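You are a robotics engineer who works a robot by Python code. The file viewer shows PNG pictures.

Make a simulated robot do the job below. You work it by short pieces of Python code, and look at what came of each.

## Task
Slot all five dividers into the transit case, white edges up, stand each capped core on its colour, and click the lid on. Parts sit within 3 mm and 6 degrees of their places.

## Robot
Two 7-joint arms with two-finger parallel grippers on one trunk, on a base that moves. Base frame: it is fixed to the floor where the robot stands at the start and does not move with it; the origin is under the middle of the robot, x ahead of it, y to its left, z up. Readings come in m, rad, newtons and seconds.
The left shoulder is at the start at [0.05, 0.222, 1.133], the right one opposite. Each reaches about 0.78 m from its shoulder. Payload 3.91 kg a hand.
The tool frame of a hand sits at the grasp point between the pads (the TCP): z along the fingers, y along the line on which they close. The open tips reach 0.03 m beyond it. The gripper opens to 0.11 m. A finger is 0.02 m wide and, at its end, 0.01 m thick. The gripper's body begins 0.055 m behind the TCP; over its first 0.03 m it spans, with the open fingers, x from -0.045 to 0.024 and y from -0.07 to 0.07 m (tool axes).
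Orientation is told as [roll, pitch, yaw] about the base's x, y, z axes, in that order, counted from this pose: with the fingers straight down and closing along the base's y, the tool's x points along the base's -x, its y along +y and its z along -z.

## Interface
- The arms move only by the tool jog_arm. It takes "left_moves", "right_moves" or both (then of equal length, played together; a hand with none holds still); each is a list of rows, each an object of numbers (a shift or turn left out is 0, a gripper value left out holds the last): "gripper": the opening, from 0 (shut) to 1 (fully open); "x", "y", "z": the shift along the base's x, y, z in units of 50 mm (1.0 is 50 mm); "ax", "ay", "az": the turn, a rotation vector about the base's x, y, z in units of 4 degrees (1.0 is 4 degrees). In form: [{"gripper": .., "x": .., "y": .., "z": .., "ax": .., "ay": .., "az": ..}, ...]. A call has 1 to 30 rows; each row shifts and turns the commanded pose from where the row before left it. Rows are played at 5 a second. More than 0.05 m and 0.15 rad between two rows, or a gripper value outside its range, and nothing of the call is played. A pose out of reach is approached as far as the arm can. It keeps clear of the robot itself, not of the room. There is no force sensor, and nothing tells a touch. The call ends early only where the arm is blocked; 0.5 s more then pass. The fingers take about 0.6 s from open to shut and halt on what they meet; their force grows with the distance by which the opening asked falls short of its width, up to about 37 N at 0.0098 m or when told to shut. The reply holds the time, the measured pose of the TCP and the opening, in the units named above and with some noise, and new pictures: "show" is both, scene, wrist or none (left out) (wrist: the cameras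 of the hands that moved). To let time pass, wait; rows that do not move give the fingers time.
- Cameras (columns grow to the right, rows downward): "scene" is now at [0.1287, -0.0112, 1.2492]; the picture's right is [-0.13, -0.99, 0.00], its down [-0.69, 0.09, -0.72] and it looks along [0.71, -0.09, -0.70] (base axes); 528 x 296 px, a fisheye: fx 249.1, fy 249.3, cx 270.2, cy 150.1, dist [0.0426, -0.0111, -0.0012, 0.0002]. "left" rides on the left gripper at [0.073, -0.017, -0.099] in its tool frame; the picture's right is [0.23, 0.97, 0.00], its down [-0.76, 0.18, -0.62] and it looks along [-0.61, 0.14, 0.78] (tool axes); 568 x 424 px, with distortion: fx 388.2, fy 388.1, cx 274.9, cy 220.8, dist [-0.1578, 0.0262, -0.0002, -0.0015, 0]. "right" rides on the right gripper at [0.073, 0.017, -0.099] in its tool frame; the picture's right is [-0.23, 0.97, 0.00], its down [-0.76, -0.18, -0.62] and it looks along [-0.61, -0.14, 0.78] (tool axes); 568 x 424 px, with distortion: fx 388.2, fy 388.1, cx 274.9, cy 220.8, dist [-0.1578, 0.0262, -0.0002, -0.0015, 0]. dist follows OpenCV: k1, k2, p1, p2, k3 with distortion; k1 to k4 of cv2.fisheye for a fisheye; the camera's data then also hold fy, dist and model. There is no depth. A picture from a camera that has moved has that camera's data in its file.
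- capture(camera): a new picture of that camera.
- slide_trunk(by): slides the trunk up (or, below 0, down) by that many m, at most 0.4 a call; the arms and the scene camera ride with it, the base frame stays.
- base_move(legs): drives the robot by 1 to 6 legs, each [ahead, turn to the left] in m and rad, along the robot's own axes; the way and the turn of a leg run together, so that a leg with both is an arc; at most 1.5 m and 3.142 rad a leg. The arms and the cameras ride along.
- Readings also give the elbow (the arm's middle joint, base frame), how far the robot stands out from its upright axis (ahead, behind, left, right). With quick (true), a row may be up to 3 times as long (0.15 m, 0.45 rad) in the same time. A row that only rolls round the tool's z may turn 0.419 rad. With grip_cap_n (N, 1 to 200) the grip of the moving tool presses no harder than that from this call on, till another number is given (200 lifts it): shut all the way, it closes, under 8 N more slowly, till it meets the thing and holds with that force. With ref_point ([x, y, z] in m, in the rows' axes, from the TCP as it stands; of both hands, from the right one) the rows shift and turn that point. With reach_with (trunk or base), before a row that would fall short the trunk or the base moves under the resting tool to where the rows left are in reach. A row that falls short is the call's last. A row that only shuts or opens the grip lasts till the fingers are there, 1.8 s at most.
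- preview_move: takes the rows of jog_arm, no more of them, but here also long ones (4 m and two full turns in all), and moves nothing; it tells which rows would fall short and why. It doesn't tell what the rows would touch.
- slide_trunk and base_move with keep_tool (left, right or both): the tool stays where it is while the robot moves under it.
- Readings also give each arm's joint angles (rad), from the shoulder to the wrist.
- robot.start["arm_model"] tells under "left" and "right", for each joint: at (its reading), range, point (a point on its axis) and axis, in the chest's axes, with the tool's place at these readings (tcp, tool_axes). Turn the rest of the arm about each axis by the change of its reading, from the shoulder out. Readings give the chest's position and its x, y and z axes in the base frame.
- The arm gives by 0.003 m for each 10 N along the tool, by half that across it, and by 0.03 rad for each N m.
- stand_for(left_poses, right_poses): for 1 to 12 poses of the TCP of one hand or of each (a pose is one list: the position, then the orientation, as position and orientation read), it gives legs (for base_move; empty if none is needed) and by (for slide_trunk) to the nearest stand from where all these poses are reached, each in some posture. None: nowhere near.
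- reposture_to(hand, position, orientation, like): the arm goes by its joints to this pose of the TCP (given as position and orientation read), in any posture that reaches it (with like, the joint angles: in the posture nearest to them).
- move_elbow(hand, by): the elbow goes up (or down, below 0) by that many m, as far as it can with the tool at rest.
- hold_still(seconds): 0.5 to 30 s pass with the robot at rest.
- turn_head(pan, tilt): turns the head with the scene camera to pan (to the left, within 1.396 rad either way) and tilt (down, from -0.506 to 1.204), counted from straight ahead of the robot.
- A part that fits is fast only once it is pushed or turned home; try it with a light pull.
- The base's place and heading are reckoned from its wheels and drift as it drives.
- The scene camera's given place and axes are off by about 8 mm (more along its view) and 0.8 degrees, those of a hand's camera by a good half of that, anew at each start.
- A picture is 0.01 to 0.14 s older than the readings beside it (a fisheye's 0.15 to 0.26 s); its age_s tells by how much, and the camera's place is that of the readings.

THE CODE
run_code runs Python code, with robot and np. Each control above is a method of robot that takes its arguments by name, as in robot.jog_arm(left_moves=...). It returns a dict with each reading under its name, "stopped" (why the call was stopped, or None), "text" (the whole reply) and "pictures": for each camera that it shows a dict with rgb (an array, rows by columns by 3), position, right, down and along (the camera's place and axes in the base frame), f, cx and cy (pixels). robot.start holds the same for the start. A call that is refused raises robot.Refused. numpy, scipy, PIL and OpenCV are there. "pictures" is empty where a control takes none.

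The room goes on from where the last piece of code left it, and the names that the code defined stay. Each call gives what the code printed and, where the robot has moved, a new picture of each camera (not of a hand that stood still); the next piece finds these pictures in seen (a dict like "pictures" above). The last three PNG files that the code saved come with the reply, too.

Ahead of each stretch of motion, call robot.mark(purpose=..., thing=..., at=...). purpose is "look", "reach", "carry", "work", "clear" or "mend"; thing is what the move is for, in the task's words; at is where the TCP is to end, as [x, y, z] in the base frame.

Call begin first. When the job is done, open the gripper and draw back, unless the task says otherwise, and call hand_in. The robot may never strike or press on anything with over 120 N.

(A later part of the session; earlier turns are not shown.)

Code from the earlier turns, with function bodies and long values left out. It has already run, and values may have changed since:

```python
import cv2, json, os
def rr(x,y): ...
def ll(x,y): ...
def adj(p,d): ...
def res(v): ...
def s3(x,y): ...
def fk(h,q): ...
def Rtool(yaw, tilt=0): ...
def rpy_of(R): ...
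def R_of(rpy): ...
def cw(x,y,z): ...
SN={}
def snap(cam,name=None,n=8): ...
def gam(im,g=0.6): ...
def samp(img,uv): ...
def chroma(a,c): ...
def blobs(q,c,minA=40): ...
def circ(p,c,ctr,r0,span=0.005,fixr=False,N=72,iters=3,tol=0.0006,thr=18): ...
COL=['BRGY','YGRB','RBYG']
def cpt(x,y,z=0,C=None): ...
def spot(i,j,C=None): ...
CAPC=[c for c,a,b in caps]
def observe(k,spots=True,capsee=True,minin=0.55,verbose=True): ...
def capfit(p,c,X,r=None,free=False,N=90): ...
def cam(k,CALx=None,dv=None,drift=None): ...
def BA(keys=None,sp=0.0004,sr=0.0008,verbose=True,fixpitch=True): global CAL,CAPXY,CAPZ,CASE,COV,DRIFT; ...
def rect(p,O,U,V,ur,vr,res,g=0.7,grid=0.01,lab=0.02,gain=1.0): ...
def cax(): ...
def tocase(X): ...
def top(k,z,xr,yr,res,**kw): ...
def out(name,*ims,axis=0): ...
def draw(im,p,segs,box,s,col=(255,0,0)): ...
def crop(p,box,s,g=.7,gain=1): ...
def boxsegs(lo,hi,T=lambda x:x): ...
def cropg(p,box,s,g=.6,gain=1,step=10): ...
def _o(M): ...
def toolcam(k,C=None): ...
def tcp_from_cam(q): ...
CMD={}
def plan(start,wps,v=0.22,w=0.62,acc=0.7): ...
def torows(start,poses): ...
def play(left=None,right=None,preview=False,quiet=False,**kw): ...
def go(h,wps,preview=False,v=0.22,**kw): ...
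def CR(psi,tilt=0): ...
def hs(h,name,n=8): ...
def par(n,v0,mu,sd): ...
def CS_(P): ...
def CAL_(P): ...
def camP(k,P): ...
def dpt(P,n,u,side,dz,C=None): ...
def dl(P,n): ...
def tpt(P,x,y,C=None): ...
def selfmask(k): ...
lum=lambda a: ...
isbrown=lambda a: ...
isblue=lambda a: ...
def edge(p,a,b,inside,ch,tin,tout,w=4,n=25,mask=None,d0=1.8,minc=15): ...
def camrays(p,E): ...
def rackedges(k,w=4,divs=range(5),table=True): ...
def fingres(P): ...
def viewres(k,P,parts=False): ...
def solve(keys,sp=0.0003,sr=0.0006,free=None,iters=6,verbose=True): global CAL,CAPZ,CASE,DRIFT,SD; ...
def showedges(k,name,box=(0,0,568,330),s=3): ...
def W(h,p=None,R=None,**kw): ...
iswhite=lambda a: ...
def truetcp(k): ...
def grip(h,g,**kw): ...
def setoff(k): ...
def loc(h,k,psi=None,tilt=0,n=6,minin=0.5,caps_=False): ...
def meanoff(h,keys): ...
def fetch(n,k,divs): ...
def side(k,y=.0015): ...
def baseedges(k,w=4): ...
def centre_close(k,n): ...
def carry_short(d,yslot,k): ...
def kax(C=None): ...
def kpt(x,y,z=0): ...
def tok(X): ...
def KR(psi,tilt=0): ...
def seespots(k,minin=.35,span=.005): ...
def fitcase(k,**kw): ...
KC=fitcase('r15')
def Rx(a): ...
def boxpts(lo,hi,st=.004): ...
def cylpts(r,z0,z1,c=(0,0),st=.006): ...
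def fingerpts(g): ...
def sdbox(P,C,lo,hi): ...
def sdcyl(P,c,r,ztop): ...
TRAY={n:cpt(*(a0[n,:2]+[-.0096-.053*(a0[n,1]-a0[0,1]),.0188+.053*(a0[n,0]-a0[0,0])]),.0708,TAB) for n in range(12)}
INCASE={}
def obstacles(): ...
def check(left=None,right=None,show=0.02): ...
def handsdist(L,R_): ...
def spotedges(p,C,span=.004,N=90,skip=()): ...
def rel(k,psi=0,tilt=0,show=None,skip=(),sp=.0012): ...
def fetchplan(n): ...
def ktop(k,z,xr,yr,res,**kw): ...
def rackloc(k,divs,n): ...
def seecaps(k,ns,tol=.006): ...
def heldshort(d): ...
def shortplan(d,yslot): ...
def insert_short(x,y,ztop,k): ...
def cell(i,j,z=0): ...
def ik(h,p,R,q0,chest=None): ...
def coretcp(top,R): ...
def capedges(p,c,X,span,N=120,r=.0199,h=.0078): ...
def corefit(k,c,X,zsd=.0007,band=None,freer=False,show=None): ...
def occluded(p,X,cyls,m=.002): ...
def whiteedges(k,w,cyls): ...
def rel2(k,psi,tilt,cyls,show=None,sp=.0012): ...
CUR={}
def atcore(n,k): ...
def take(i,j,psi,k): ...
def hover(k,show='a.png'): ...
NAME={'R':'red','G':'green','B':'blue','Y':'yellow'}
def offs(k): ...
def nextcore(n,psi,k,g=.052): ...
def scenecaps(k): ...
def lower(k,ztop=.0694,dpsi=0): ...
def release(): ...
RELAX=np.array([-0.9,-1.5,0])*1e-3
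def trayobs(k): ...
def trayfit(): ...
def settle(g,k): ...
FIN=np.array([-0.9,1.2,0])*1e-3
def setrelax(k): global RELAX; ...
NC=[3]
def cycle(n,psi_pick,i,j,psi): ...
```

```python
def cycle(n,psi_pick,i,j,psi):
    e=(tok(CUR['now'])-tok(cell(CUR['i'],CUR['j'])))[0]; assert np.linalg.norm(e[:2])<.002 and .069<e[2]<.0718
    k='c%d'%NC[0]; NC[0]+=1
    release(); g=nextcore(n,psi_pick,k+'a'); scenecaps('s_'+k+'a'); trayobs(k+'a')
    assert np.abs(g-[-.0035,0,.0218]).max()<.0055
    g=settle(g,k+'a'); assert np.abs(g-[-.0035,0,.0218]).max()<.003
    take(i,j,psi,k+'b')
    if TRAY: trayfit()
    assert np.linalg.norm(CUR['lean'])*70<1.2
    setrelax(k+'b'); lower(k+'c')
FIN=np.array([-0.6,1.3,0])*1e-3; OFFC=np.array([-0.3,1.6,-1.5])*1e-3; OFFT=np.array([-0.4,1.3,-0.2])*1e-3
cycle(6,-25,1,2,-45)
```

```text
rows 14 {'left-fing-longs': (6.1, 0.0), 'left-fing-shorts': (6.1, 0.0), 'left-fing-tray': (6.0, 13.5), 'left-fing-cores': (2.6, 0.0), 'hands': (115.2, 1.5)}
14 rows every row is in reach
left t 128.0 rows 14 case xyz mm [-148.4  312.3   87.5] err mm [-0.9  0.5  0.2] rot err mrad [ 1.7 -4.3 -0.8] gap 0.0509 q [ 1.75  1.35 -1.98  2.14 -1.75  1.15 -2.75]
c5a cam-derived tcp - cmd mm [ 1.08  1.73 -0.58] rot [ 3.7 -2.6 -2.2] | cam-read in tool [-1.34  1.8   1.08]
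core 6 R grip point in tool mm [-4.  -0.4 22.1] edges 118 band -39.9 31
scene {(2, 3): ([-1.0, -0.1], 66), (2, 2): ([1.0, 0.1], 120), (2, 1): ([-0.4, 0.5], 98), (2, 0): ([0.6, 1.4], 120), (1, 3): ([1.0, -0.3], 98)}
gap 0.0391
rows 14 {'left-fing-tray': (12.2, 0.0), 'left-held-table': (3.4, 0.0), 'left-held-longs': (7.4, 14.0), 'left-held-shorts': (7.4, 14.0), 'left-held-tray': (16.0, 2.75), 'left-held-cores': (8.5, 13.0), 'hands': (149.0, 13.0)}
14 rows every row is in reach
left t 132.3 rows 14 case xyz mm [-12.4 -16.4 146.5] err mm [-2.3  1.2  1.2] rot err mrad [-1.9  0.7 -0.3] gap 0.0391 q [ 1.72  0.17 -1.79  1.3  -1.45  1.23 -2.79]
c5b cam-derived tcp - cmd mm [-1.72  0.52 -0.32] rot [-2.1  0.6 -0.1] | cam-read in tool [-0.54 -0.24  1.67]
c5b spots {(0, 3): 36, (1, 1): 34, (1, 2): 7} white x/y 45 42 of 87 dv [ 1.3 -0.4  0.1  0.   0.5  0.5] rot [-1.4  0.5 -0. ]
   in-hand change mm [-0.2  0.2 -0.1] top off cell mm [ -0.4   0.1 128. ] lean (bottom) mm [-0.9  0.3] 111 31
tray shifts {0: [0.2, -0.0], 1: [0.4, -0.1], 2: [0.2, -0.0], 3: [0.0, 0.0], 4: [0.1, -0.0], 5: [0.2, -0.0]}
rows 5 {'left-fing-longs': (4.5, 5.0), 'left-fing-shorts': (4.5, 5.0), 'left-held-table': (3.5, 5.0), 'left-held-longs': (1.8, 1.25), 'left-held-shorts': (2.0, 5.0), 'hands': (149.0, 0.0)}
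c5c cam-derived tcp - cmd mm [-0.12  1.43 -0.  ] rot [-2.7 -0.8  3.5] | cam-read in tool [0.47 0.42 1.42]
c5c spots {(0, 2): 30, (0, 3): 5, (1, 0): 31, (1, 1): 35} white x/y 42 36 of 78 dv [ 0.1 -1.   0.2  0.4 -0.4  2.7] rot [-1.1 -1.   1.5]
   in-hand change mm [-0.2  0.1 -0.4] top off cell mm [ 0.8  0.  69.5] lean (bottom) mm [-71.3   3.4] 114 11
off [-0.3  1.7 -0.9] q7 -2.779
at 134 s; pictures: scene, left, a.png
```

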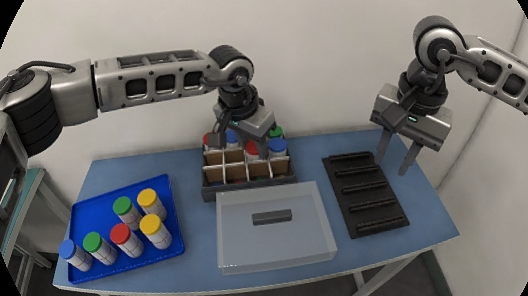

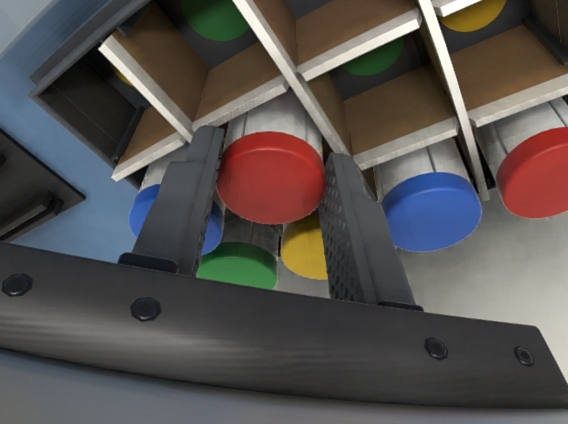

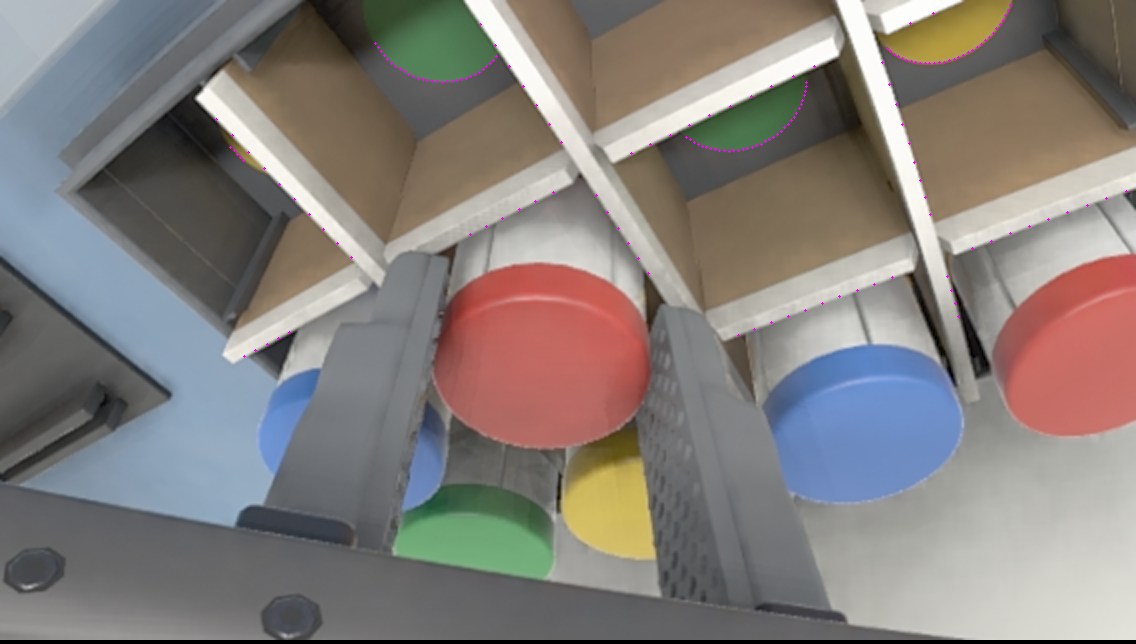

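```python
cycle(5,-30,1,1,-45)
```

```text
rows 11 {'left-fing-longs': (5.1, 0.0), 'left-fing-shorts': (5.1, 0.0), 'left-fing-tray': (6.0, 10.5), 'left-fing-cores': (2.5, 0.0), 'hands': (151.1, 1.0)}
11 rows every row is in reach
left t 137.3 rows 11 case xyz mm [-130.8  261.    89.2] err mm [-0.9  2.7  1.9] rot err mrad [-0.6  6.2 -1.8] gap 0.052 q [ 1.78  1.16 -2.02  2.11 -1.72  1.12 -2.69]
c6a cam-derived tcp - cmd mm [-0.44  3.56 -0.88] rot [ 0.2  4.4 -3. ] | cam-read in tool [0.48 0.96 2.72]
core 5 G grip point in tool mm [-4.5 -1.9 22.5] edges 118 band -39.7 31
scene {(2, 3): ([-1.1, 0.0], 55), (2, 2): ([1.0, 0.2], 104), (2, 1): ([-0.4, 0.5], 88), (2, 0): ([0.5, 1.5], 120), (1, 3): ([1.0, -0.0], 78), (1, 2): ([0.3, 1.1], 109)}
c6a2 cam-derived tcp - cmd mm [0.51 2.55 0.58] rot [-1.3 -1.3 -1.1] | cam-read in tool [-1.34  0.92  0.5 ]
core 5 G grip point in tool mm [-3.3 -0.3 22.8] edges 118 band -40.0 31
gap 0.0391
rows 11 {'left-fing-tray': (10.9, 0.0), 'left-held-table': (2.3, 0.0), 'left-held-longs': (7.4, 11.0), 'left-held-shorts': (7.4, 11.0), 'left-held-tray': (12.6, 2.5), 'left-held-cores': (7.7, 11.0), 'hands': (187.8, 10.0)}
11 rows every row is in reach
left t 141.8 rows 11 case xyz mm [-11.2  32.2 146. ] err mm [-0.8  2.4 -0.1] rot err mrad [1.6 0.6 2.3] gap 0.0391 q [ 1.75  0.31 -1.84  1.4  -1.43  1.2  -2.82]
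c6b cam-derived tcp - cmd mm [ 1.11  3.46 -1.61] rot [0.1 0.6 0.2] | cam-read in tool [-0.53  1.99  1.66]
c6b spots {(0, 2): 22, (1, 0): 41, (1, 1): 4} white x/y 44 41 of 85 dv [-0.9 -1.  -0.9  0.3  0.1  0.5] rot [ 0.8  0.6 -0.1]
   in-hand change mm [-0.2  0.2 -0.1] top off cell mm [  0.6   1.3 126.9] lean (bottom) mm [-0.7  0.5] 92 31
tray shifts {0: [-0.2, 0.4], 1: [-0.1, 0.1], 2: [-0.1, 0.1], 3: [0.0, 0.0], 4: [-0.1, 0.1]}
rows 5 {'left-fing-longs': (5.3, 5.0), 'left-fing-shorts': (5.3, 5.0), 'left-fing-cores': (6.6, 3.75), 'left-held-table': (3.6, 5.0), 'left-held-longs': (2.3, 5.0), 'left-held-shorts': (1.0, 1.0), 'left-held-cores': (7.3, 5.0), 'hands': (189.9, 0.0)}
c6c cam-derived tcp - cmd mm [0.27 0.01 0.39] rot [1.7 1.4 1.1] | cam-read in tool [-1.68  0.2   2.44]
c6c spots {(0, 1): 38, (0, 2): 8, (1, 0): 38} white x/y 42 36 of 78 dv [ 1.2 -1.1 -0.9  0.2  0.1  1.1] rot [2.7 0.7 0.5]
   in-hand change mm [-0.2  0.2 -0.3] top off cell mm [ 0.5 -0.2 71.4] lean (bottom) mm [0. 0.] 114 7
off [-0.3  1.8  0. ] q7 -2.808
at 143 s; pictures: scene, left, a.png
```

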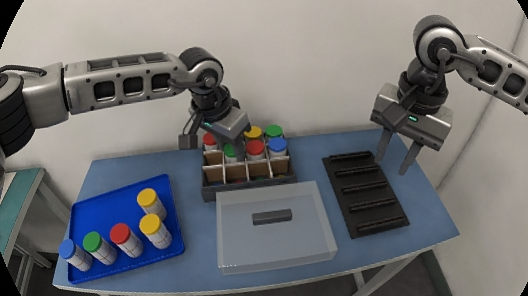

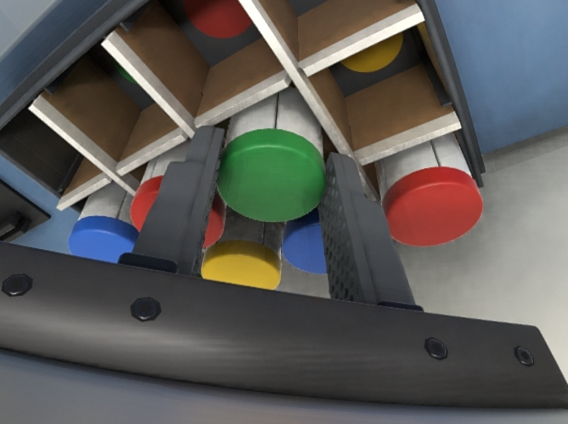

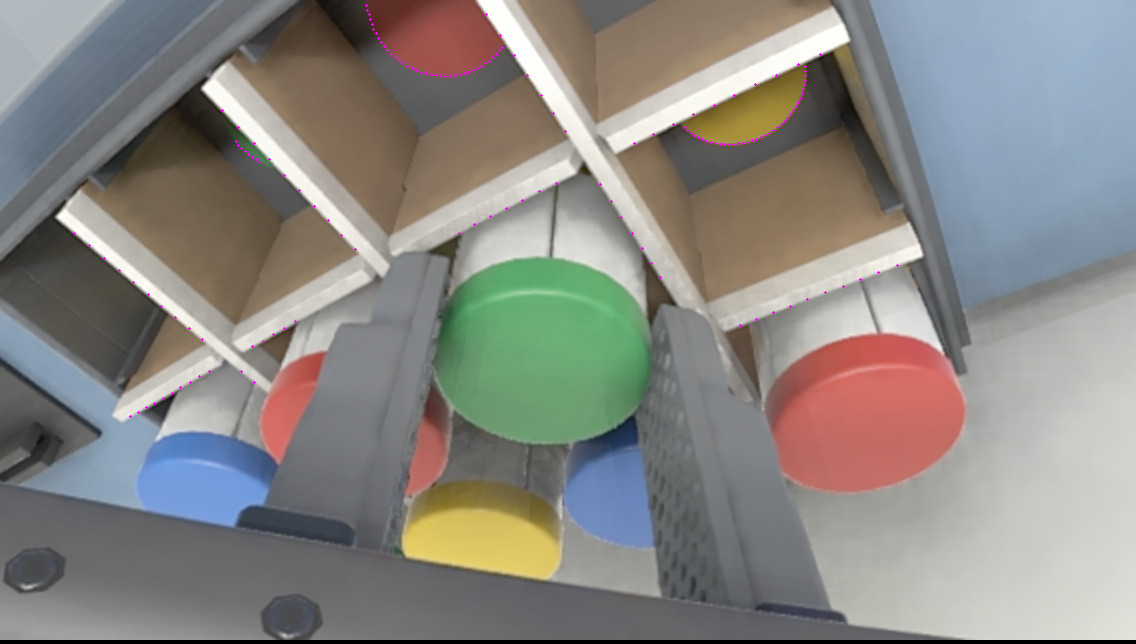

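```python
lower.__defaults__=(.0688,0)
OFFT=np.array([-0.6,1.9,0.0])*1e-3
cycle(4,-40,1,0,-45)
```

```text
rows 9 {'left-fing-longs': (7.1, 0.0), 'left-fing-shorts': (7.1, 0.0), 'left-fing-tray': (5.2, 9.0), 'left-fing-cores': (2.7, 0.0), 'hands': (191.1, 1.0)}
9 rows every row is in reach
left t 146.6 rows 9 case xyz mm [-114.   208.1   88.7] err mm [0.8 2.7 1.6] rot err mrad [-4.4 -1.4 -3.3] gap 0.0524 q [ 1.75  0.97 -2.    2.04 -1.68  1.08 -2.75]
c7a cam-derived tcp - cmd mm [ 1.37  2.45 -0.89] rot [-4.7  2.  -3.3] | cam-read in tool [-0.11  0.12  2.54]
core 4 Y grip point in tool mm [-2.1 -0.8 21.6] edges 120 band -40.0 31
scene {(2, 3): ([-1.3, -0.1], 56), (2, 2): ([1.0, 0.1], 103), (2, 1): ([-0.4, 0.5], 68), (2, 0): ([0.6, 1.5], 120), (1, 3): ([1.1, -0.2], 78), (1, 2): ([0.4, 1.0], 106), (1, 1): ([0.3, 1.3], 91)}
gap 0.0394
rows 9 {'left-fing-tray': (8.1, 0.0), 'left-held-table': (3.3, 0.0), 'left-held-casewall': (16.2, 9.0), 'left-held-longs': (7.4, 9.0), 'left-held-shorts': (7.5, 9.0), 'left-held-cores': (8.3, 8.25), 'hands': (229.7, 8.0)}
9 rows every row is in reach
left t 150.2 rows 9 case xyz mm [ -9.6  78.5 146.8] err mm [0.7 1.8 1.6] rot err mrad [ 2.6 -1.4  5.8] gap 0.0394 q [ 1.77  0.44 -1.86  1.48 -1.42  1.19 -2.88]
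c7b cam-derived tcp - cmd mm [1.74 2.02 1.27] rot [3.6 0.2 5.1] | cam-read in tool [-0.62  0.74  0.46]
c7b spots {(0, 1): 33, (1, 0): 19} white x/y 41 36 of 77 dv [-0.4 -1.4 -0.2 -0.1  0.1  0.5] rot [ 3.9 -0.7  4.8]
   in-hand change mm [-0.2  0.3  0.3] top off cell mm [  1.7   0.1 128.7] lean (bottom) mm [-0.5  0.4] 115 31
tray shifts {0: [0.1, -0.0], 1: [0.0, 0.0], 2: [0.0, 0.0], 3: [0.0, 0.0]}
rows 6 {'left-fing-longs': (4.2, 6.0), 'left-fing-shorts': (6.4, 6.0), 'left-fing-cores': (4.6, 4.25), 'left-held-table': (3.3, 6.0), 'left-held-casewall': (1.5, 2.25), 'left-held-longs': (1.5, 1.5), 'left-held-shorts': (3.1, 5.75), 'left-held-cores': (7.2, 0.0), 'hands': (230.8, 0.0)}
c7c cam-derived tcp - cmd mm [2.16 3.34 0.87] rot [ 3.4 -1.1  4.6] | cam-read in tool [-0.34  0.18  1.91]
c7c spots {(0, 0): 40, (0, 1): 9} white x/y 34 30 of 64 dv [-0.2  0.3 -0.6 -0.  -0.   0.6] rot [ 3.5 -1.9  4.2]
   in-hand change mm [-0.1  0.1 -0. ] top off cell mm [ 2.6  1.3 70.3] lean (bottom) mm [0. 0.] 114 5
off [2.3 3.  1.5] q7 -2.866
at 152 s; pictures: scene, left, a.png
```

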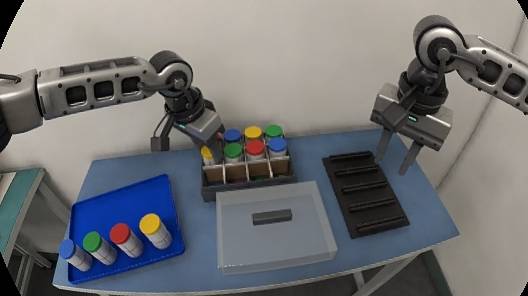

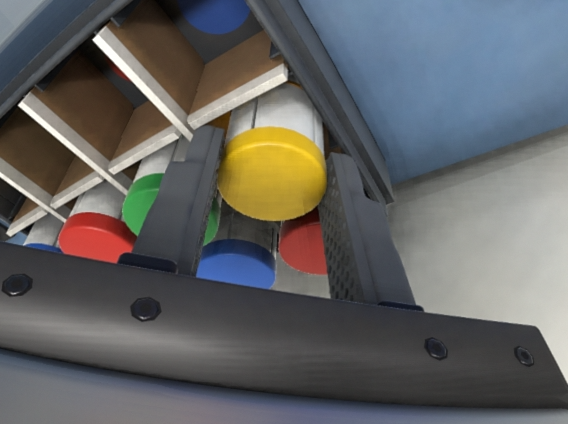

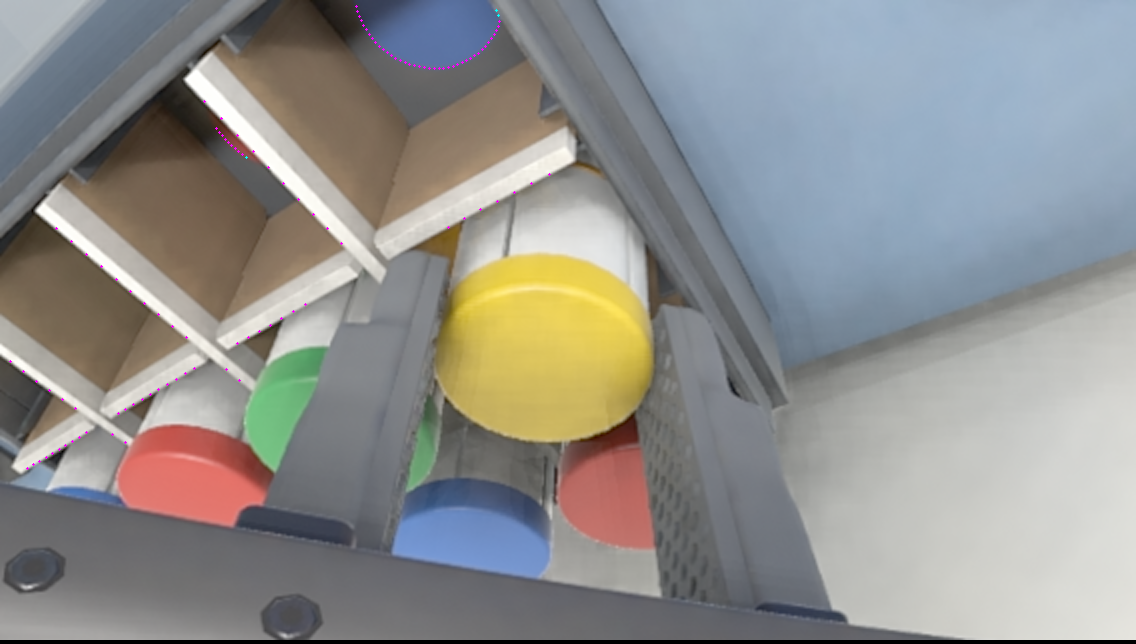

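```python
def nudge(k,gain=.8):
    i,j=CUR['i'],CUR['j']; d=(cell(i,j)-CUR['now'])*gain; d[2]=0; p0,R0_,g0=CMD['left']
    robot.mark(purpose='mend',thing=NAME[CAPC[CUR['n']]]+' core',at=list(p0+d))
    play(left=[(p0+d*.2+[0,0,.003],R0_,g0),(p0+d+[0,0,.003],R0_,g0),(p0+d+[0,0,.0002],R0_,g0)],quiet=True); hs('left',k); hover(k); print(offs(k))
nudge('c7d')
```

```text
c7d cam-derived tcp - cmd mm [2.17 2.07 1.59] rot [ 2.5 -2.2  4.4] | cam-read in tool [0.03 1.02 1.71]
c7d spots {(0, 0): 41, (0, 1): 13} white x/y 31 31 of 62 dv [-0.3 -1.1 -1.   0.3 -0.1  0.7] rot [ 2.7 -2.6  3.9]
   in-hand change mm [-0.1  0.1 -0.1] top off cell mm [-0.7 -0.5 70.4] lean (bottom) mm [-1.9 -0.4] 114 12
[1.1 2.3 1.4]
at 153 s; pictures: scene, left, a.png
```

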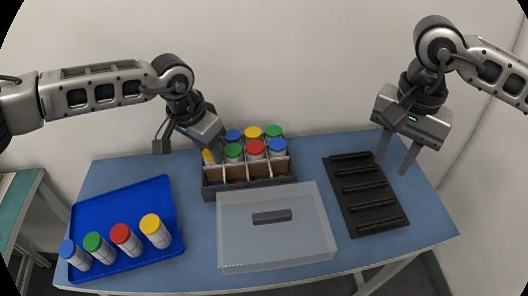

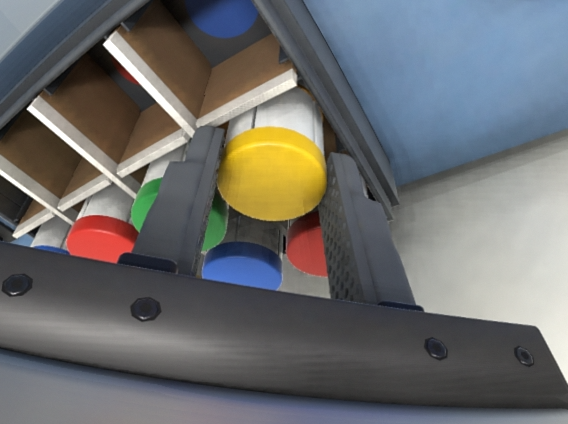

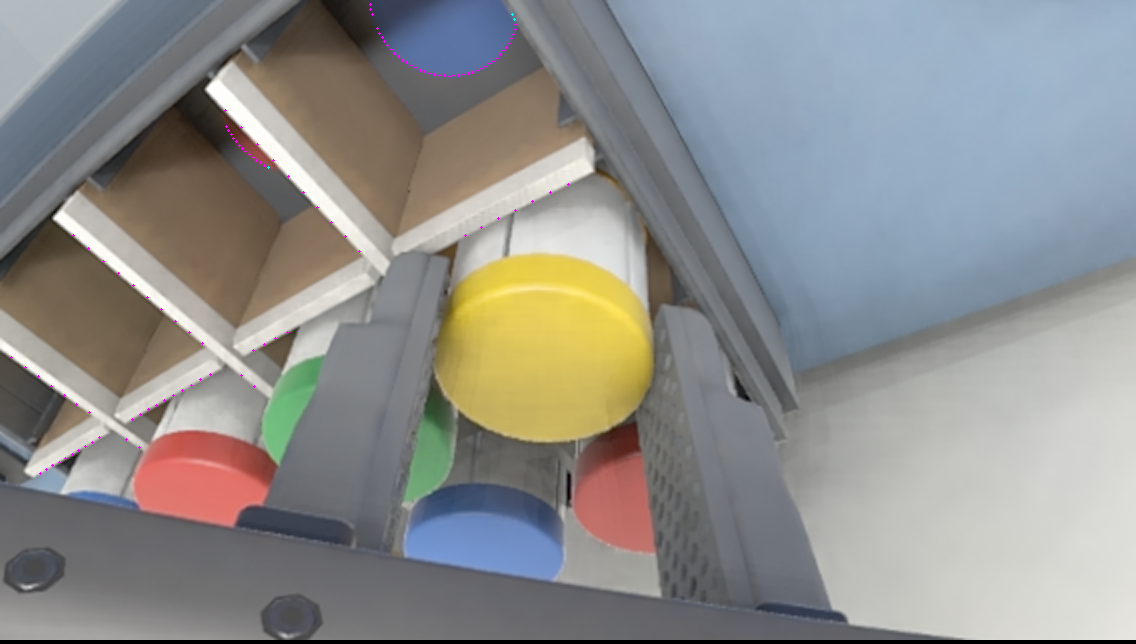

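```python
FIN=np.array([-0.3,1.5,0])*1e-3; OFFC=np.array([0.1,1.9,-0.8])*1e-3; OFFT=np.array([0.0,2.0,0.0])*1e-3; BACK=.0038
def setrelax(k):
    global RELAX
    o=offs(k)*1e-3; RELAX=np.r_[0.55*(FIN-o)[:2],0]
cycle(0,-40,0,3,-45)
```

```text
rows 9 {'left-fing-longs': (4.1, 0.0), 'left-fing-shorts': (5.5, 0.0), 'left-fing-tray': (6.0, 8.25), 'left-fing-cores': (1.8, 0.0), 'hands': (231.2, 2.0)}
9 rows every row is in reach
left t 155.9 rows 9 case xyz mm [-176.4  192.5   89.8] err mm [-1.   3.   2.7] rot err mrad [-4.4  2.2 -2.7] gap 0.0519 q [ 1.8   1.02 -2.06  2.28 -1.79  1.09 -2.54]
c8a cam-derived tcp - cmd mm [1.2  1.8  0.47] rot [-3.6  1.6 -2.9] | cam-read in tool [-2.02  0.19  2.75]
core 0 Y grip point in tool mm [-4.  -1.  23.3] edges 117 band -40.0 31
scene {(2, 3): ([-1.3, -0.2], 53), (2, 2): ([1.0, 0.1], 103), (2, 1): ([-0.5, 0.4], 67), (2, 0): ([0.6, 1.4], 100), (1, 3): ([0.9, -0.3], 88), (1, 2): ([0.4, 1.0], 106), (1, 1): ([0.4, 1.2], 96), (1, 0): ([-0.6, 1.1], 120)}
gap 0.0395
rows 12 {'left-fing-tray': (16.6, 0.0), 'left-held-table': (2.7, 0.0), 'left-held-casewall': (16.2, 12.0), 'left-held-longs': (7.5, 12.0), 'left-held-shorts': (7.4, 12.0), 'left-held-cores': (8.2, 11.0), 'hands': (81.5, 11.0)}
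12 rows every row is in reach
left t 160.1 rows 12 case xyz mm [-57.3 -65.6 147.8] err mm [0.6 1.3 2. ] rot err mrad [ 3.8  0.2 -2.2] gap 0.0395 q [ 1.78  0.06 -1.85  1.38 -1.41  1.18 -2.61]
c8b cam-derived tcp - cmd mm [ 2.29  3.04 -0.66] rot [ 2.4  1.5 -0.6] | cam-read in tool [0.23 2.35 2.69]
c8b spots {(0, 2): 38, (0, 3): 15} white x/y 24 30 of 54 dv [-1.8 -0.4 -0.7  0.3 -0.3  0.2] rot [ 2.6  1.4 -1. ]
   in-hand change mm [-0.2  0.3  0.1] top off cell mm [  1.2  -0.5 127.4] lean (bottom) mm [-0.4  0.3] 116 31
tray shifts {1: [0.2, -0.2], 2: [0.1, -0.1], 3: [0.0, 0.0]}
rows 5 {'left-fing-longs': (7.7, 5.0), 'left-fing-shorts': (5.3, 5.0), 'left-fing-cores': (7.3, 3.75), 'left-held-table': (3.1, 5.0), 'left-held-casewall': (2.8, 5.0), 'left-held-longs': (2.2, 1.0), 'left-held-shorts': (2.0, 1.0), 'left-held-cores': (7.7, 0.0), 'hands': (82.0, 0.0)}
c8c cam-derived tcp - cmd mm [0.42 1.44 0.79] rot [ 1.5 -0.1 -0.7] | cam-read in tool [ 1.18 -0.03  2.01]
c8c spots {(0, 1): 30, (0, 2): 45} white x/y 19 20 of 39 dv [ 0.1 -0.   0.7  0.2  0.1  0.3] rot [ 1.8 -0.4 -0.8]
   in-hand change mm [-0.1  0.2 -0. ] top off cell mm [ 1.  -0.5 69.6] lean (bottom) mm [0. 0.] 117 7
off [1.1 1.1 0.3] q7 -2.585
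at 162 s; pictures: scene, left, a.png
```

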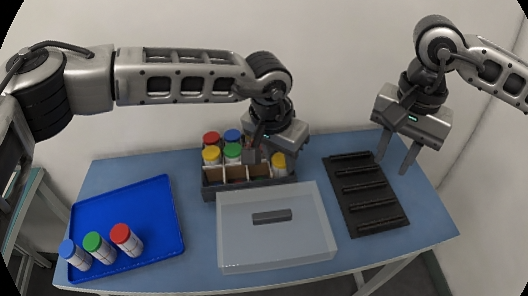

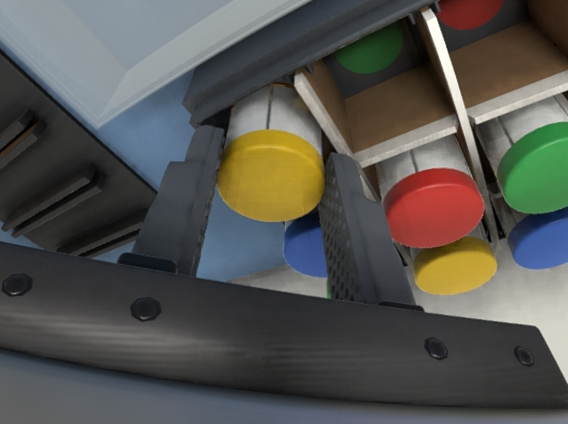

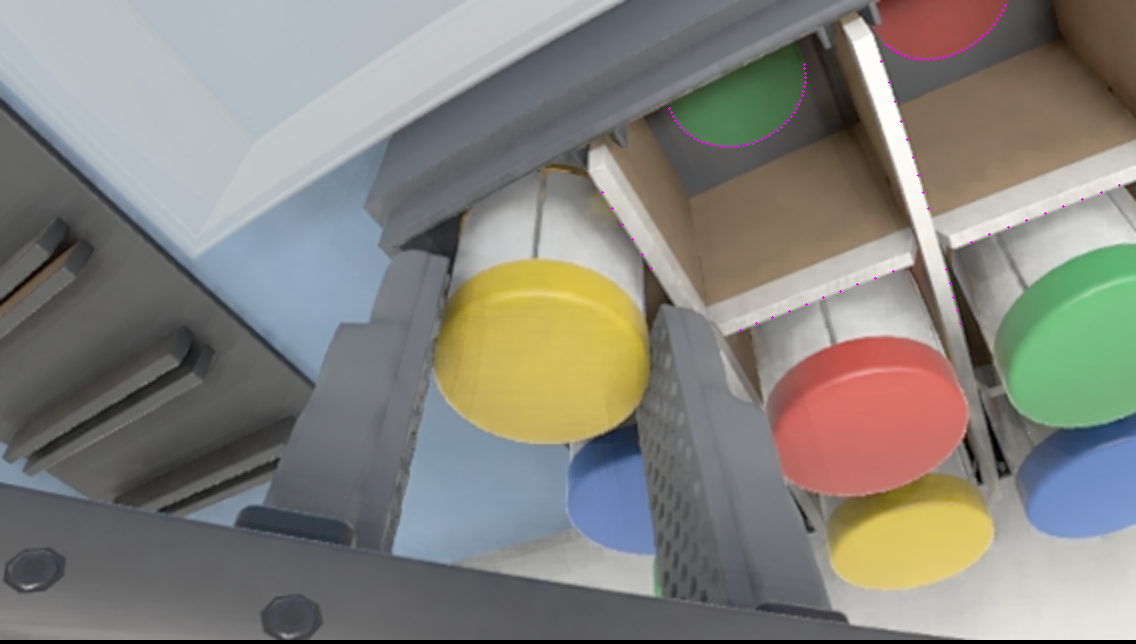

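```python
OFFC=np.array([0.4,1.8,-0.6])*1e-3; OFFT=np.array([0.0,2.2,0.5])*1e-3; FIN=np.array([0.2,1.5,0])*1e-3
cycle(2,-28,0,2,-45)
```

```text
rows 14 {'left-fing-longs': (8.3, 0.0), 'left-fing-shorts': (6.3, 0.0), 'left-fing-tray': (6.0, 13.25), 'left-fing-cores': (2.7, 0.0), 'hands': (84.8, 1.5)}
14 rows every row is in reach
left t 165.9 rows 14 case xyz mm [-213.6  309.6   89.2] err mm [-3.   1.6  2.6] rot err mrad [-2.2 -3.  -0.3] gap 0.0516 q [ 1.91  1.54 -2.17  2.37 -1.83  1.19 -2.76]
c9a cam-derived tcp - cmd mm [-0.34  2.26  1.35] rot [-2.8 -0.2  3. ] | cam-read in tool [-1.95  1.55  1.73]
core 2 G grip point in tool mm [-5.7  0.6 24. ] edges 114 band -40.1 31
scene {(2, 3): ([-1.4, -0.1], 60), (2, 2): ([1.1, 0.1], 102), (2, 1): ([-0.3, 0.4], 64), (2, 0): ([0.5, 1.4], 99), (1, 3): ([1.0, -0.0], 64), (1, 2): ([0.6, 1.0], 108), (1, 1): ([0.3, 1.3], 92), (1, 0): ([-0.5, 1.1], 120), (0, 3): ([0.7, 0.2], 120)}
c9a2 cam-derived tcp - cmd mm [-1.28  2.03  1.35] rot [-3.3  0.8  2. ] | cam-read in tool [ 0.49  1.33 -0.24]
core 2 G grip point in tool mm [-3.5 -0.2 22.1] edges 115 band -40.1 31
gap 0.0395
rows 14 {'left-fing-tray': (13.3, 0.0), 'left-held-table': (2.1, 0.0), 'left-held-casewall': (16.2, 14.0), 'left-held-longs': (7.5, 14.0), 'left-held-shorts': (7.4, 14.0), 'left-held-tray': (18.4, 3.25), 'left-held-cores': (8.7, 14.0), 'hands': (123.1, 13.0)}
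14 rows every row is in reach
left t 170.9 rows 14 case xyz mm [-58.3 -18.3 145.8] err mm [0.3 1.  1.3] rot err mrad [ 0.6 -2.4 -0.4] gap 0.0395 q [ 1.79  0.22 -1.86  1.53 -1.45  1.16 -2.61]
c9b cam-derived tcp - cmd mm [1.63 1.82 1.26] rot [ 1.5 -3.  -0.5] | cam-read in tool [-0.55  1.47  0.19]
c9b spots {(0, 1): 43, (0, 2): 10} white x/y 18 30 of 48 dv [-1.1 -2.4  0.3  0.4  0.1 -0.3] rot [ 1.  -2.8 -0.3]
   in-hand change mm [-0.1  0.3 -0.2] top off cell mm [  0.   -0.6 127.1] lean (bottom) mm [-0.1  0.4] 95 31
tray shifts {1: [0.0, 0.0], 3: [2.5, -0.4]}
rows 5 {'left-fing-longs': (6.7, 5.0), 'left-fing-shorts': (4.0, 5.0), 'left-fing-cores': (7.0, 3.75), 'left-held-table': (2.9, 5.0), 'left-held-casewall': (2.2, 5.0), 'left-held-longs': (2.8, 1.0), 'left-held-shorts': (2.3, 4.75), 'hands': (123.3, 0.0)}
c9c cam-derived tcp - cmd mm [0.38 2.67 0.9 ] rot [ 0.2 -3.7 -1.3] | cam-read in tool [-0.69  2.68  0.72]
c9c spots {(0, 0): 31, (0, 1): 49} white x/y 15 19 of 34 dv [-0.6 -1.5 -0.2  0.3  0.2 -0.2] rot [-0.2 -3.4 -1.1]
   in-hand change mm [-0.1  0.2 -0.4] top off cell mm [-0.7  0.9 69.7] lean (bottom) mm [0. 0.] 115 1
off [-0.5  2.6 -0.1] q7 -2.581
at 172 s; pictures: scene, left, a.png
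```

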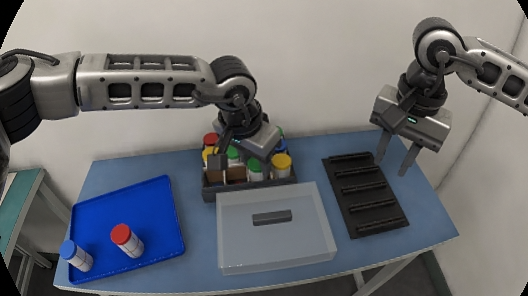

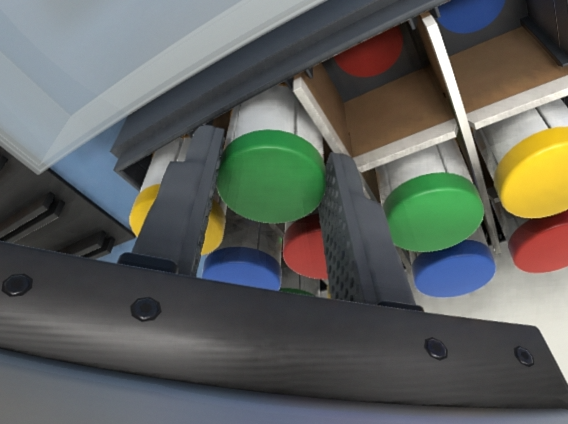

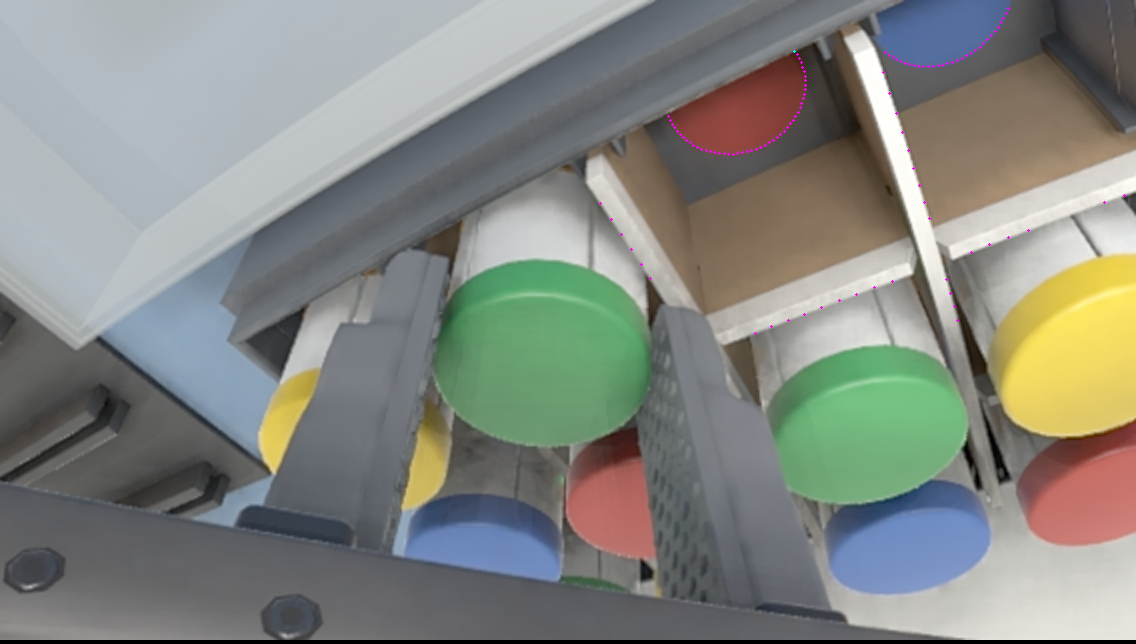

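```python
OFFT=np.array([-0.6,2.0,1.3])*1e-3; FIN=np.array([0.0,1.8,0])*1e-3; BACK=.0035
cycle(1,-38,0,1,-45)
```

```text
rows 11 {'left-fing-longs': (8.1, 0.0), 'left-fing-shorts': (6.0, 0.0), 'left-fing-tray': (6.0, 10.5), 'left-fing-cores': (2.3, 0.0), 'hands': (128.0, 1.0)}
11 rows every row is in reach
left t 175.5 rows 11 case xyz mm [-193.5  251.3   89.3] err mm [-1.9  2.5  3.5] rot err mrad [-3.8  5.1  2.2] gap 0.0524 q [ 1.88  1.27 -2.15  2.34 -1.8   1.11 -2.7 ]
c10a cam-derived tcp - cmd mm [-2.43  0.99  1.74] rot [-3.7  3.4  1.9] | cam-read in tool [ 0.11 -1.55  1.76]
core 1 R grip point in tool mm [-5.2  0.7 23.5] edges 117 band -40.0 31
scene {(2, 3): ([-1.2, -0.1], 57), (2, 2): ([1.0, 0.1], 103), (2, 1): ([-0.3, 0.5], 67), (2, 0): ([0.6, 1.5], 101), (1, 3): ([1.1, -0.1], 67), (1, 2): ([0.5, 1.0], 105), (1, 1): ([0.4, 1.2], 89), (1, 0): ([-0.6, 1.1], 120), (0, 3): ([0.9, 0.2], 120), (0, 2): ([-0.8, 2.3], 120)}
gap 0.0394
rows 11 {'left-held-table': (1.7, 0.0), 'left-held-casewall': (16.2, 11.0), 'left-held-longs': (7.4, 11.0), 'left-held-shorts': (7.4, 11.0), 'left-held-cores': (7.3, 11.0), 'hands': (168.9, 10.0)}
11 rows every row is in reach
left t 179.2 rows 11 case xyz mm [-61.   32.2 145.7] err mm [-0.4  2.   0.1] rot err mrad [ 4.8 -1.8  2.2] gap 0.0394 q [ 1.85  0.36 -1.92  1.65 -1.43  1.12 -2.65]
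c10b cam-derived tcp - cmd mm [ 0.43  0.32 -0.71] rot [ 3.1 -1.6  1. ] | cam-read in tool [-1.43 -0.9   1.17]
c10b spots {(0, 0): 43, (0, 1): 13} white x/y 10 19 of 29 dv [ 0.7 -1.2 -0.7  0.3  0.4  0.1] rot [ 3.3 -2.   1.3]
   in-hand change mm [ 0.1  0.1 -0.4] top off cell mm [ -0.6  -0.2 126.8] lean (bottom) mm [-0.2  0.4] 85 31
tray shifts {3: [-0.0, -0.0]}
rows 5 {'left-fing-longs': (7.9, 5.0), 'left-fing-shorts': (5.0, 5.0), 'left-fing-cores': (7.0, 3.75), 'left-held-table': (2.7, 5.0), 'left-held-casewall': (2.4, 4.75), 'left-held-longs': (2.5, 1.0), 'left-held-shorts': (2.3, 4.75), 'left-held-cores': (6.8, 5.0), 'hands': (168.4, 0.0)}
c10c cam-derived tcp - cmd mm [0.07 2.43 1.4 ] rot [ 5.1 -3.7  3.9] | cam-read in tool [-1.18  1.2  -1.01]
c10c spots {(0, 0): 49} white x/y 5 9 of 14 dv [-0.1 -1.4 -0.2  0.3  0.1 -0. ] rot [ 4.6 -4.2  4. ]
   in-hand change mm [ 0.   0.2 -0.5] top off cell mm [-0.2  1.  70.5] lean (bottom) mm [0. 0.] 115 2
off [-0.6  2.8  0.4] q7 -2.616
at 181 s; pictures: scene, left, a.png
```

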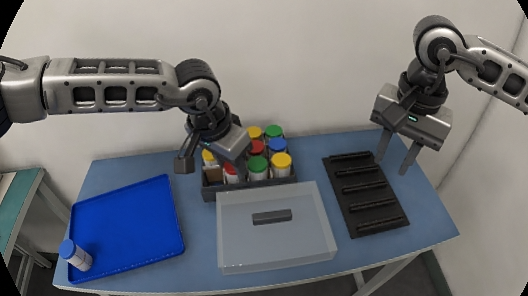

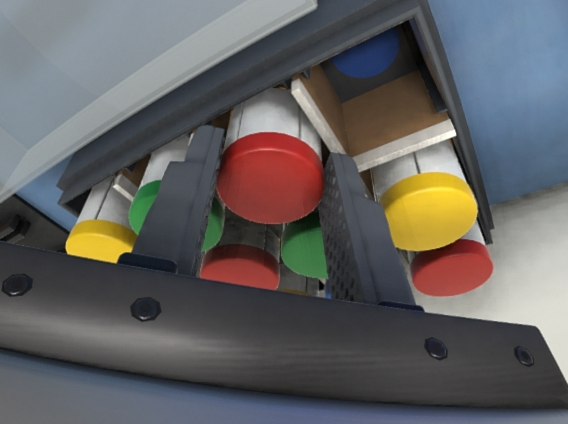

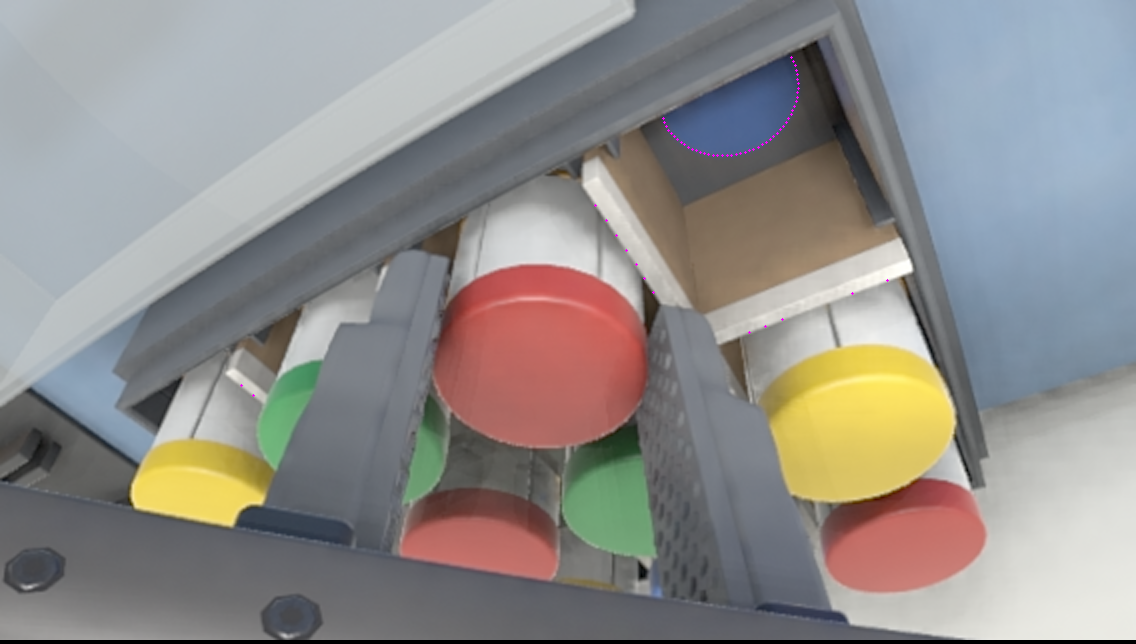

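```python
OFFT=np.array([-1.2,1.8,1.5])*1e-3; FIN=np.array([-0.2,2.4,0])*1e-3; OFFC=np.array([-0.2,2.2,-0.5])*1e-3
cycle(3,-15,0,0,-45)
```

```text
rows 13 {'left-fing-longs': (10.0, 0.0), 'left-fing-shorts': (7.6, 0.0), 'left-fing-tray': (6.0, 12.5), 'left-fing-cores': (1.5, 0.0), 'hands': (171.4, 2.0)}
13 rows every row is in reach
left t 184.6 rows 13 case xyz mm [-225.8  368.8   87.6] err mm [-0.   2.8  2. ] rot err mrad [3.  0.  0.6] gap 0.0512 q [ 1.96  1.76 -2.17  2.33 -1.85  1.27 -2.78]
c11a cam-derived tcp - cmd mm [0.17 2.71 0.88] rot [0.3 0.4 0.3] | cam-read in tool [ 0.03 -0.07  1.11]
core 3 B grip point in tool mm [-1.3 -2.2 18.9] edges 91 band -39.3 31
scene {(2, 3): ([-0.4, -0.2], 61), (2, 2): ([1.8, 0.0], 100), (2, 1): ([0.5, 0.5], 71), (2, 0): ([1.5, 1.5], 98), (1, 3): ([2.1, -0.3], 65), (1, 2): ([1.4, 0.9], 113), (1, 1): ([1.4, 1.3], 90), (1, 0): ([0.4, 1.3], 120), (0, 3): ([1.9, 0.0], 120), (0, 2): ([0.2, 2.2], 120), (0, 1): ([1.1, 2.3], 120)}
c11a2 cam-derived tcp - cmd mm [0.61 1.63 1.13] rot [ 0.6 -1.   0.8] | cam-read in tool [-0.16  0.23  1.53]
core 3 B grip point in tool mm [-2.5  0.3 21.9] edges 48 band -39.3 31
gap 0.0393
rows 13 {'left-held-table': (4.6, 0.0), 'left-held-casewall': (16.2, 13.0), 'left-held-longs': (7.5, 13.0), 'left-held-shorts': (7.4, 13.0), 'left-held-cores': (7.0, 13.0), 'hands': (207.9, 12.0)}
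13 rows every row is in reach
left t 189.3 rows 13 case xyz mm [-59.3  76.5 146.1] err mm [-0.3  0.8  1.7] rot err mrad [1.1 4.7 2.7] gap 0.0393 q [ 1.8   0.51 -1.88  1.72 -1.48  1.17 -2.71]
c11b cam-derived tcp - cmd mm [-0.48  1.56  0.28] rot [2.1 2.9 4.8] | cam-read in tool [0.81 0.51 1.25]
c11b spots {(0, 0): 21} white x/y 3 6 of 9 dv [-0.5 -0.1 -1.8  0.2 -0.1 -0.1] rot [2.5 2.8 4.7]
   in-hand change mm [ 0.  -0.1  0.3] top off cell mm [ -1.6  -0.5 128.6] lean (bottom) mm [-0.1  0. ] 87 31
rows 6 {'left-fing-longs': (7.1, 6.0), 'left-fing-shorts': (6.9, 6.0), 'left-fing-cores': (4.9, 4.25), 'left-held-table': (3.5, 6.0), 'left-held-casewall': (1.2, 2.25), 'left-held-longs': (3.7, 5.75), 'left-held-shorts': (2.7, 5.75), 'left-held-cores': (7.2, 0.0), 'hands': (207.3, 0.0)}
c11c cam-derived tcp - cmd mm [0.64 2.08 3.73] rot [3.2 4.  5. ] | cam-read in tool [0.63 0.21 1.63]
c11c spots {} white x/y 0 3 of 3 dv [-0.2  0.3 -0.1 -0.1 -0.1 -0. ] rot [3.6 3.4 5. ]
   in-hand change mm [ 0.2 -0.2  0.3] top off cell mm [ 1.7 -0.4 71.5] lean (bottom) mm [ 0.6 -0.1] 98 23
off [0.9 1.7 4.1] q7 -2.688
at 191 s; pictures: scene, left, a.png
```

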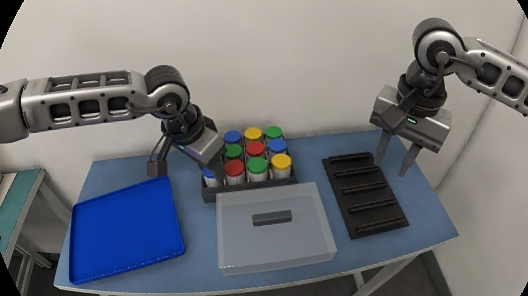

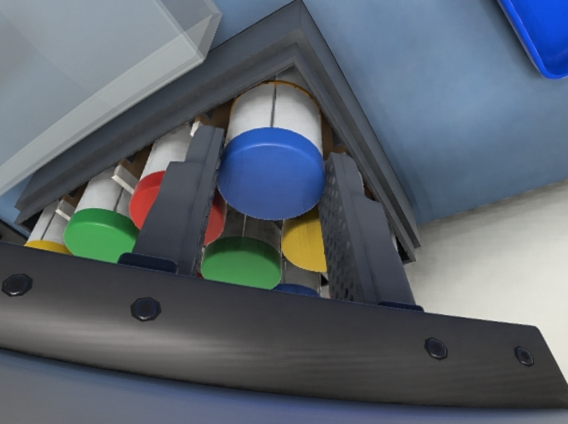

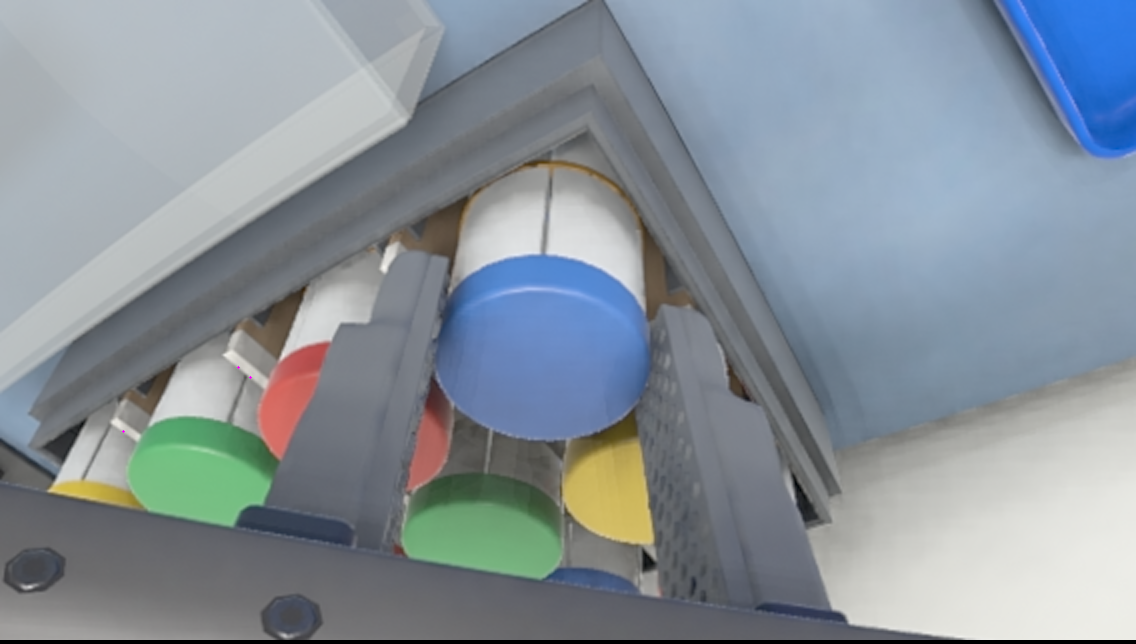

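```python
def kdraw(im,xr,yr,res,pts,col=(0,255,0)):
    P=np.array([[(yr[1]-y)/res,(xr[1]-x)/res] for x,y in pts]); cv2.polylines(im,[np.round(P*16).astype(np.int32)],True,col,1,cv2.LINE_AA,4)
xr,yr,res=(-.085,.0),(-.0,.108),.00013
im=ktop('c11c',.041,xr,yr,res,g=.55,grid=.002,lab=.01); kdraw(im,xr,yr,res,[(-.0705,-.0945),(-.0705,.0945),(.0705,.0945),(.0705,-.0945)])
im2=ktop('c11c',.0695,xr,yr,res,g=.55,grid=.002,lab=.01)
for i in range(3):
    for j in range(4): kdraw(im2,xr,yr,res,[((i-1)*.048+.02*np.cos(a),(1.5-j)*.048+.02*np.sin(a)) for a in np.linspace(0,6.28,60)])
out('a.png',im,im2,axis=1)
for k in ('s28','s_c1a','s_c9a','s_c10a','s_c11a'): print(k,SN[k]['position'],SN[k]['along'])
for (i,j) in ((0,1),(0,2),(1,0),(1,1)):
    o=corefit('c11c',COL[i][j],np.r_[INCASE[i,j][:2],KC['z']+.0702],zsd=1e-5); print(i,j,(tok(o['top'])-tok(cell(i,j)))[0]*1e3,o['n'],(tok(INCASE[i,j])-tok(cell(i,j)))[0]*1e3)
```

```text
s28 [ 0.2921 -0.1506  1.2496] [ 0.7155 -0.0064 -0.6986]
s_c1a [ 0.2923 -0.1506  1.2501] [ 0.7154 -0.0065 -0.6987]
s_c9a [ 0.2922 -0.1505  1.2513] [ 0.7155 -0.0065 -0.6986]
s_c10a [ 0.2922 -0.1505  1.2506] [ 0.7155 -0.0065 -0.6986]
s_c11a [ 0.2923 -0.1505  1.2513] [ 0.7154 -0.0065 -0.6987]
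0 1 [ 0.2028  1.1721 70.2004] 57 [-0.1764  0.9708 70.4985]
0 2 [-0.7812  1.2267 70.1999] 55 [-0.6507  0.9026 69.6573]
1 0 [-0.3522  0.0728 70.2   ] 41 [-0.7081 -0.51   70.3502]
1 1 [ 0.0963  0.8627 70.2001] 30 [ 0.5461 -0.2306 71.3605]
at 191 s; pictures: a.png
```

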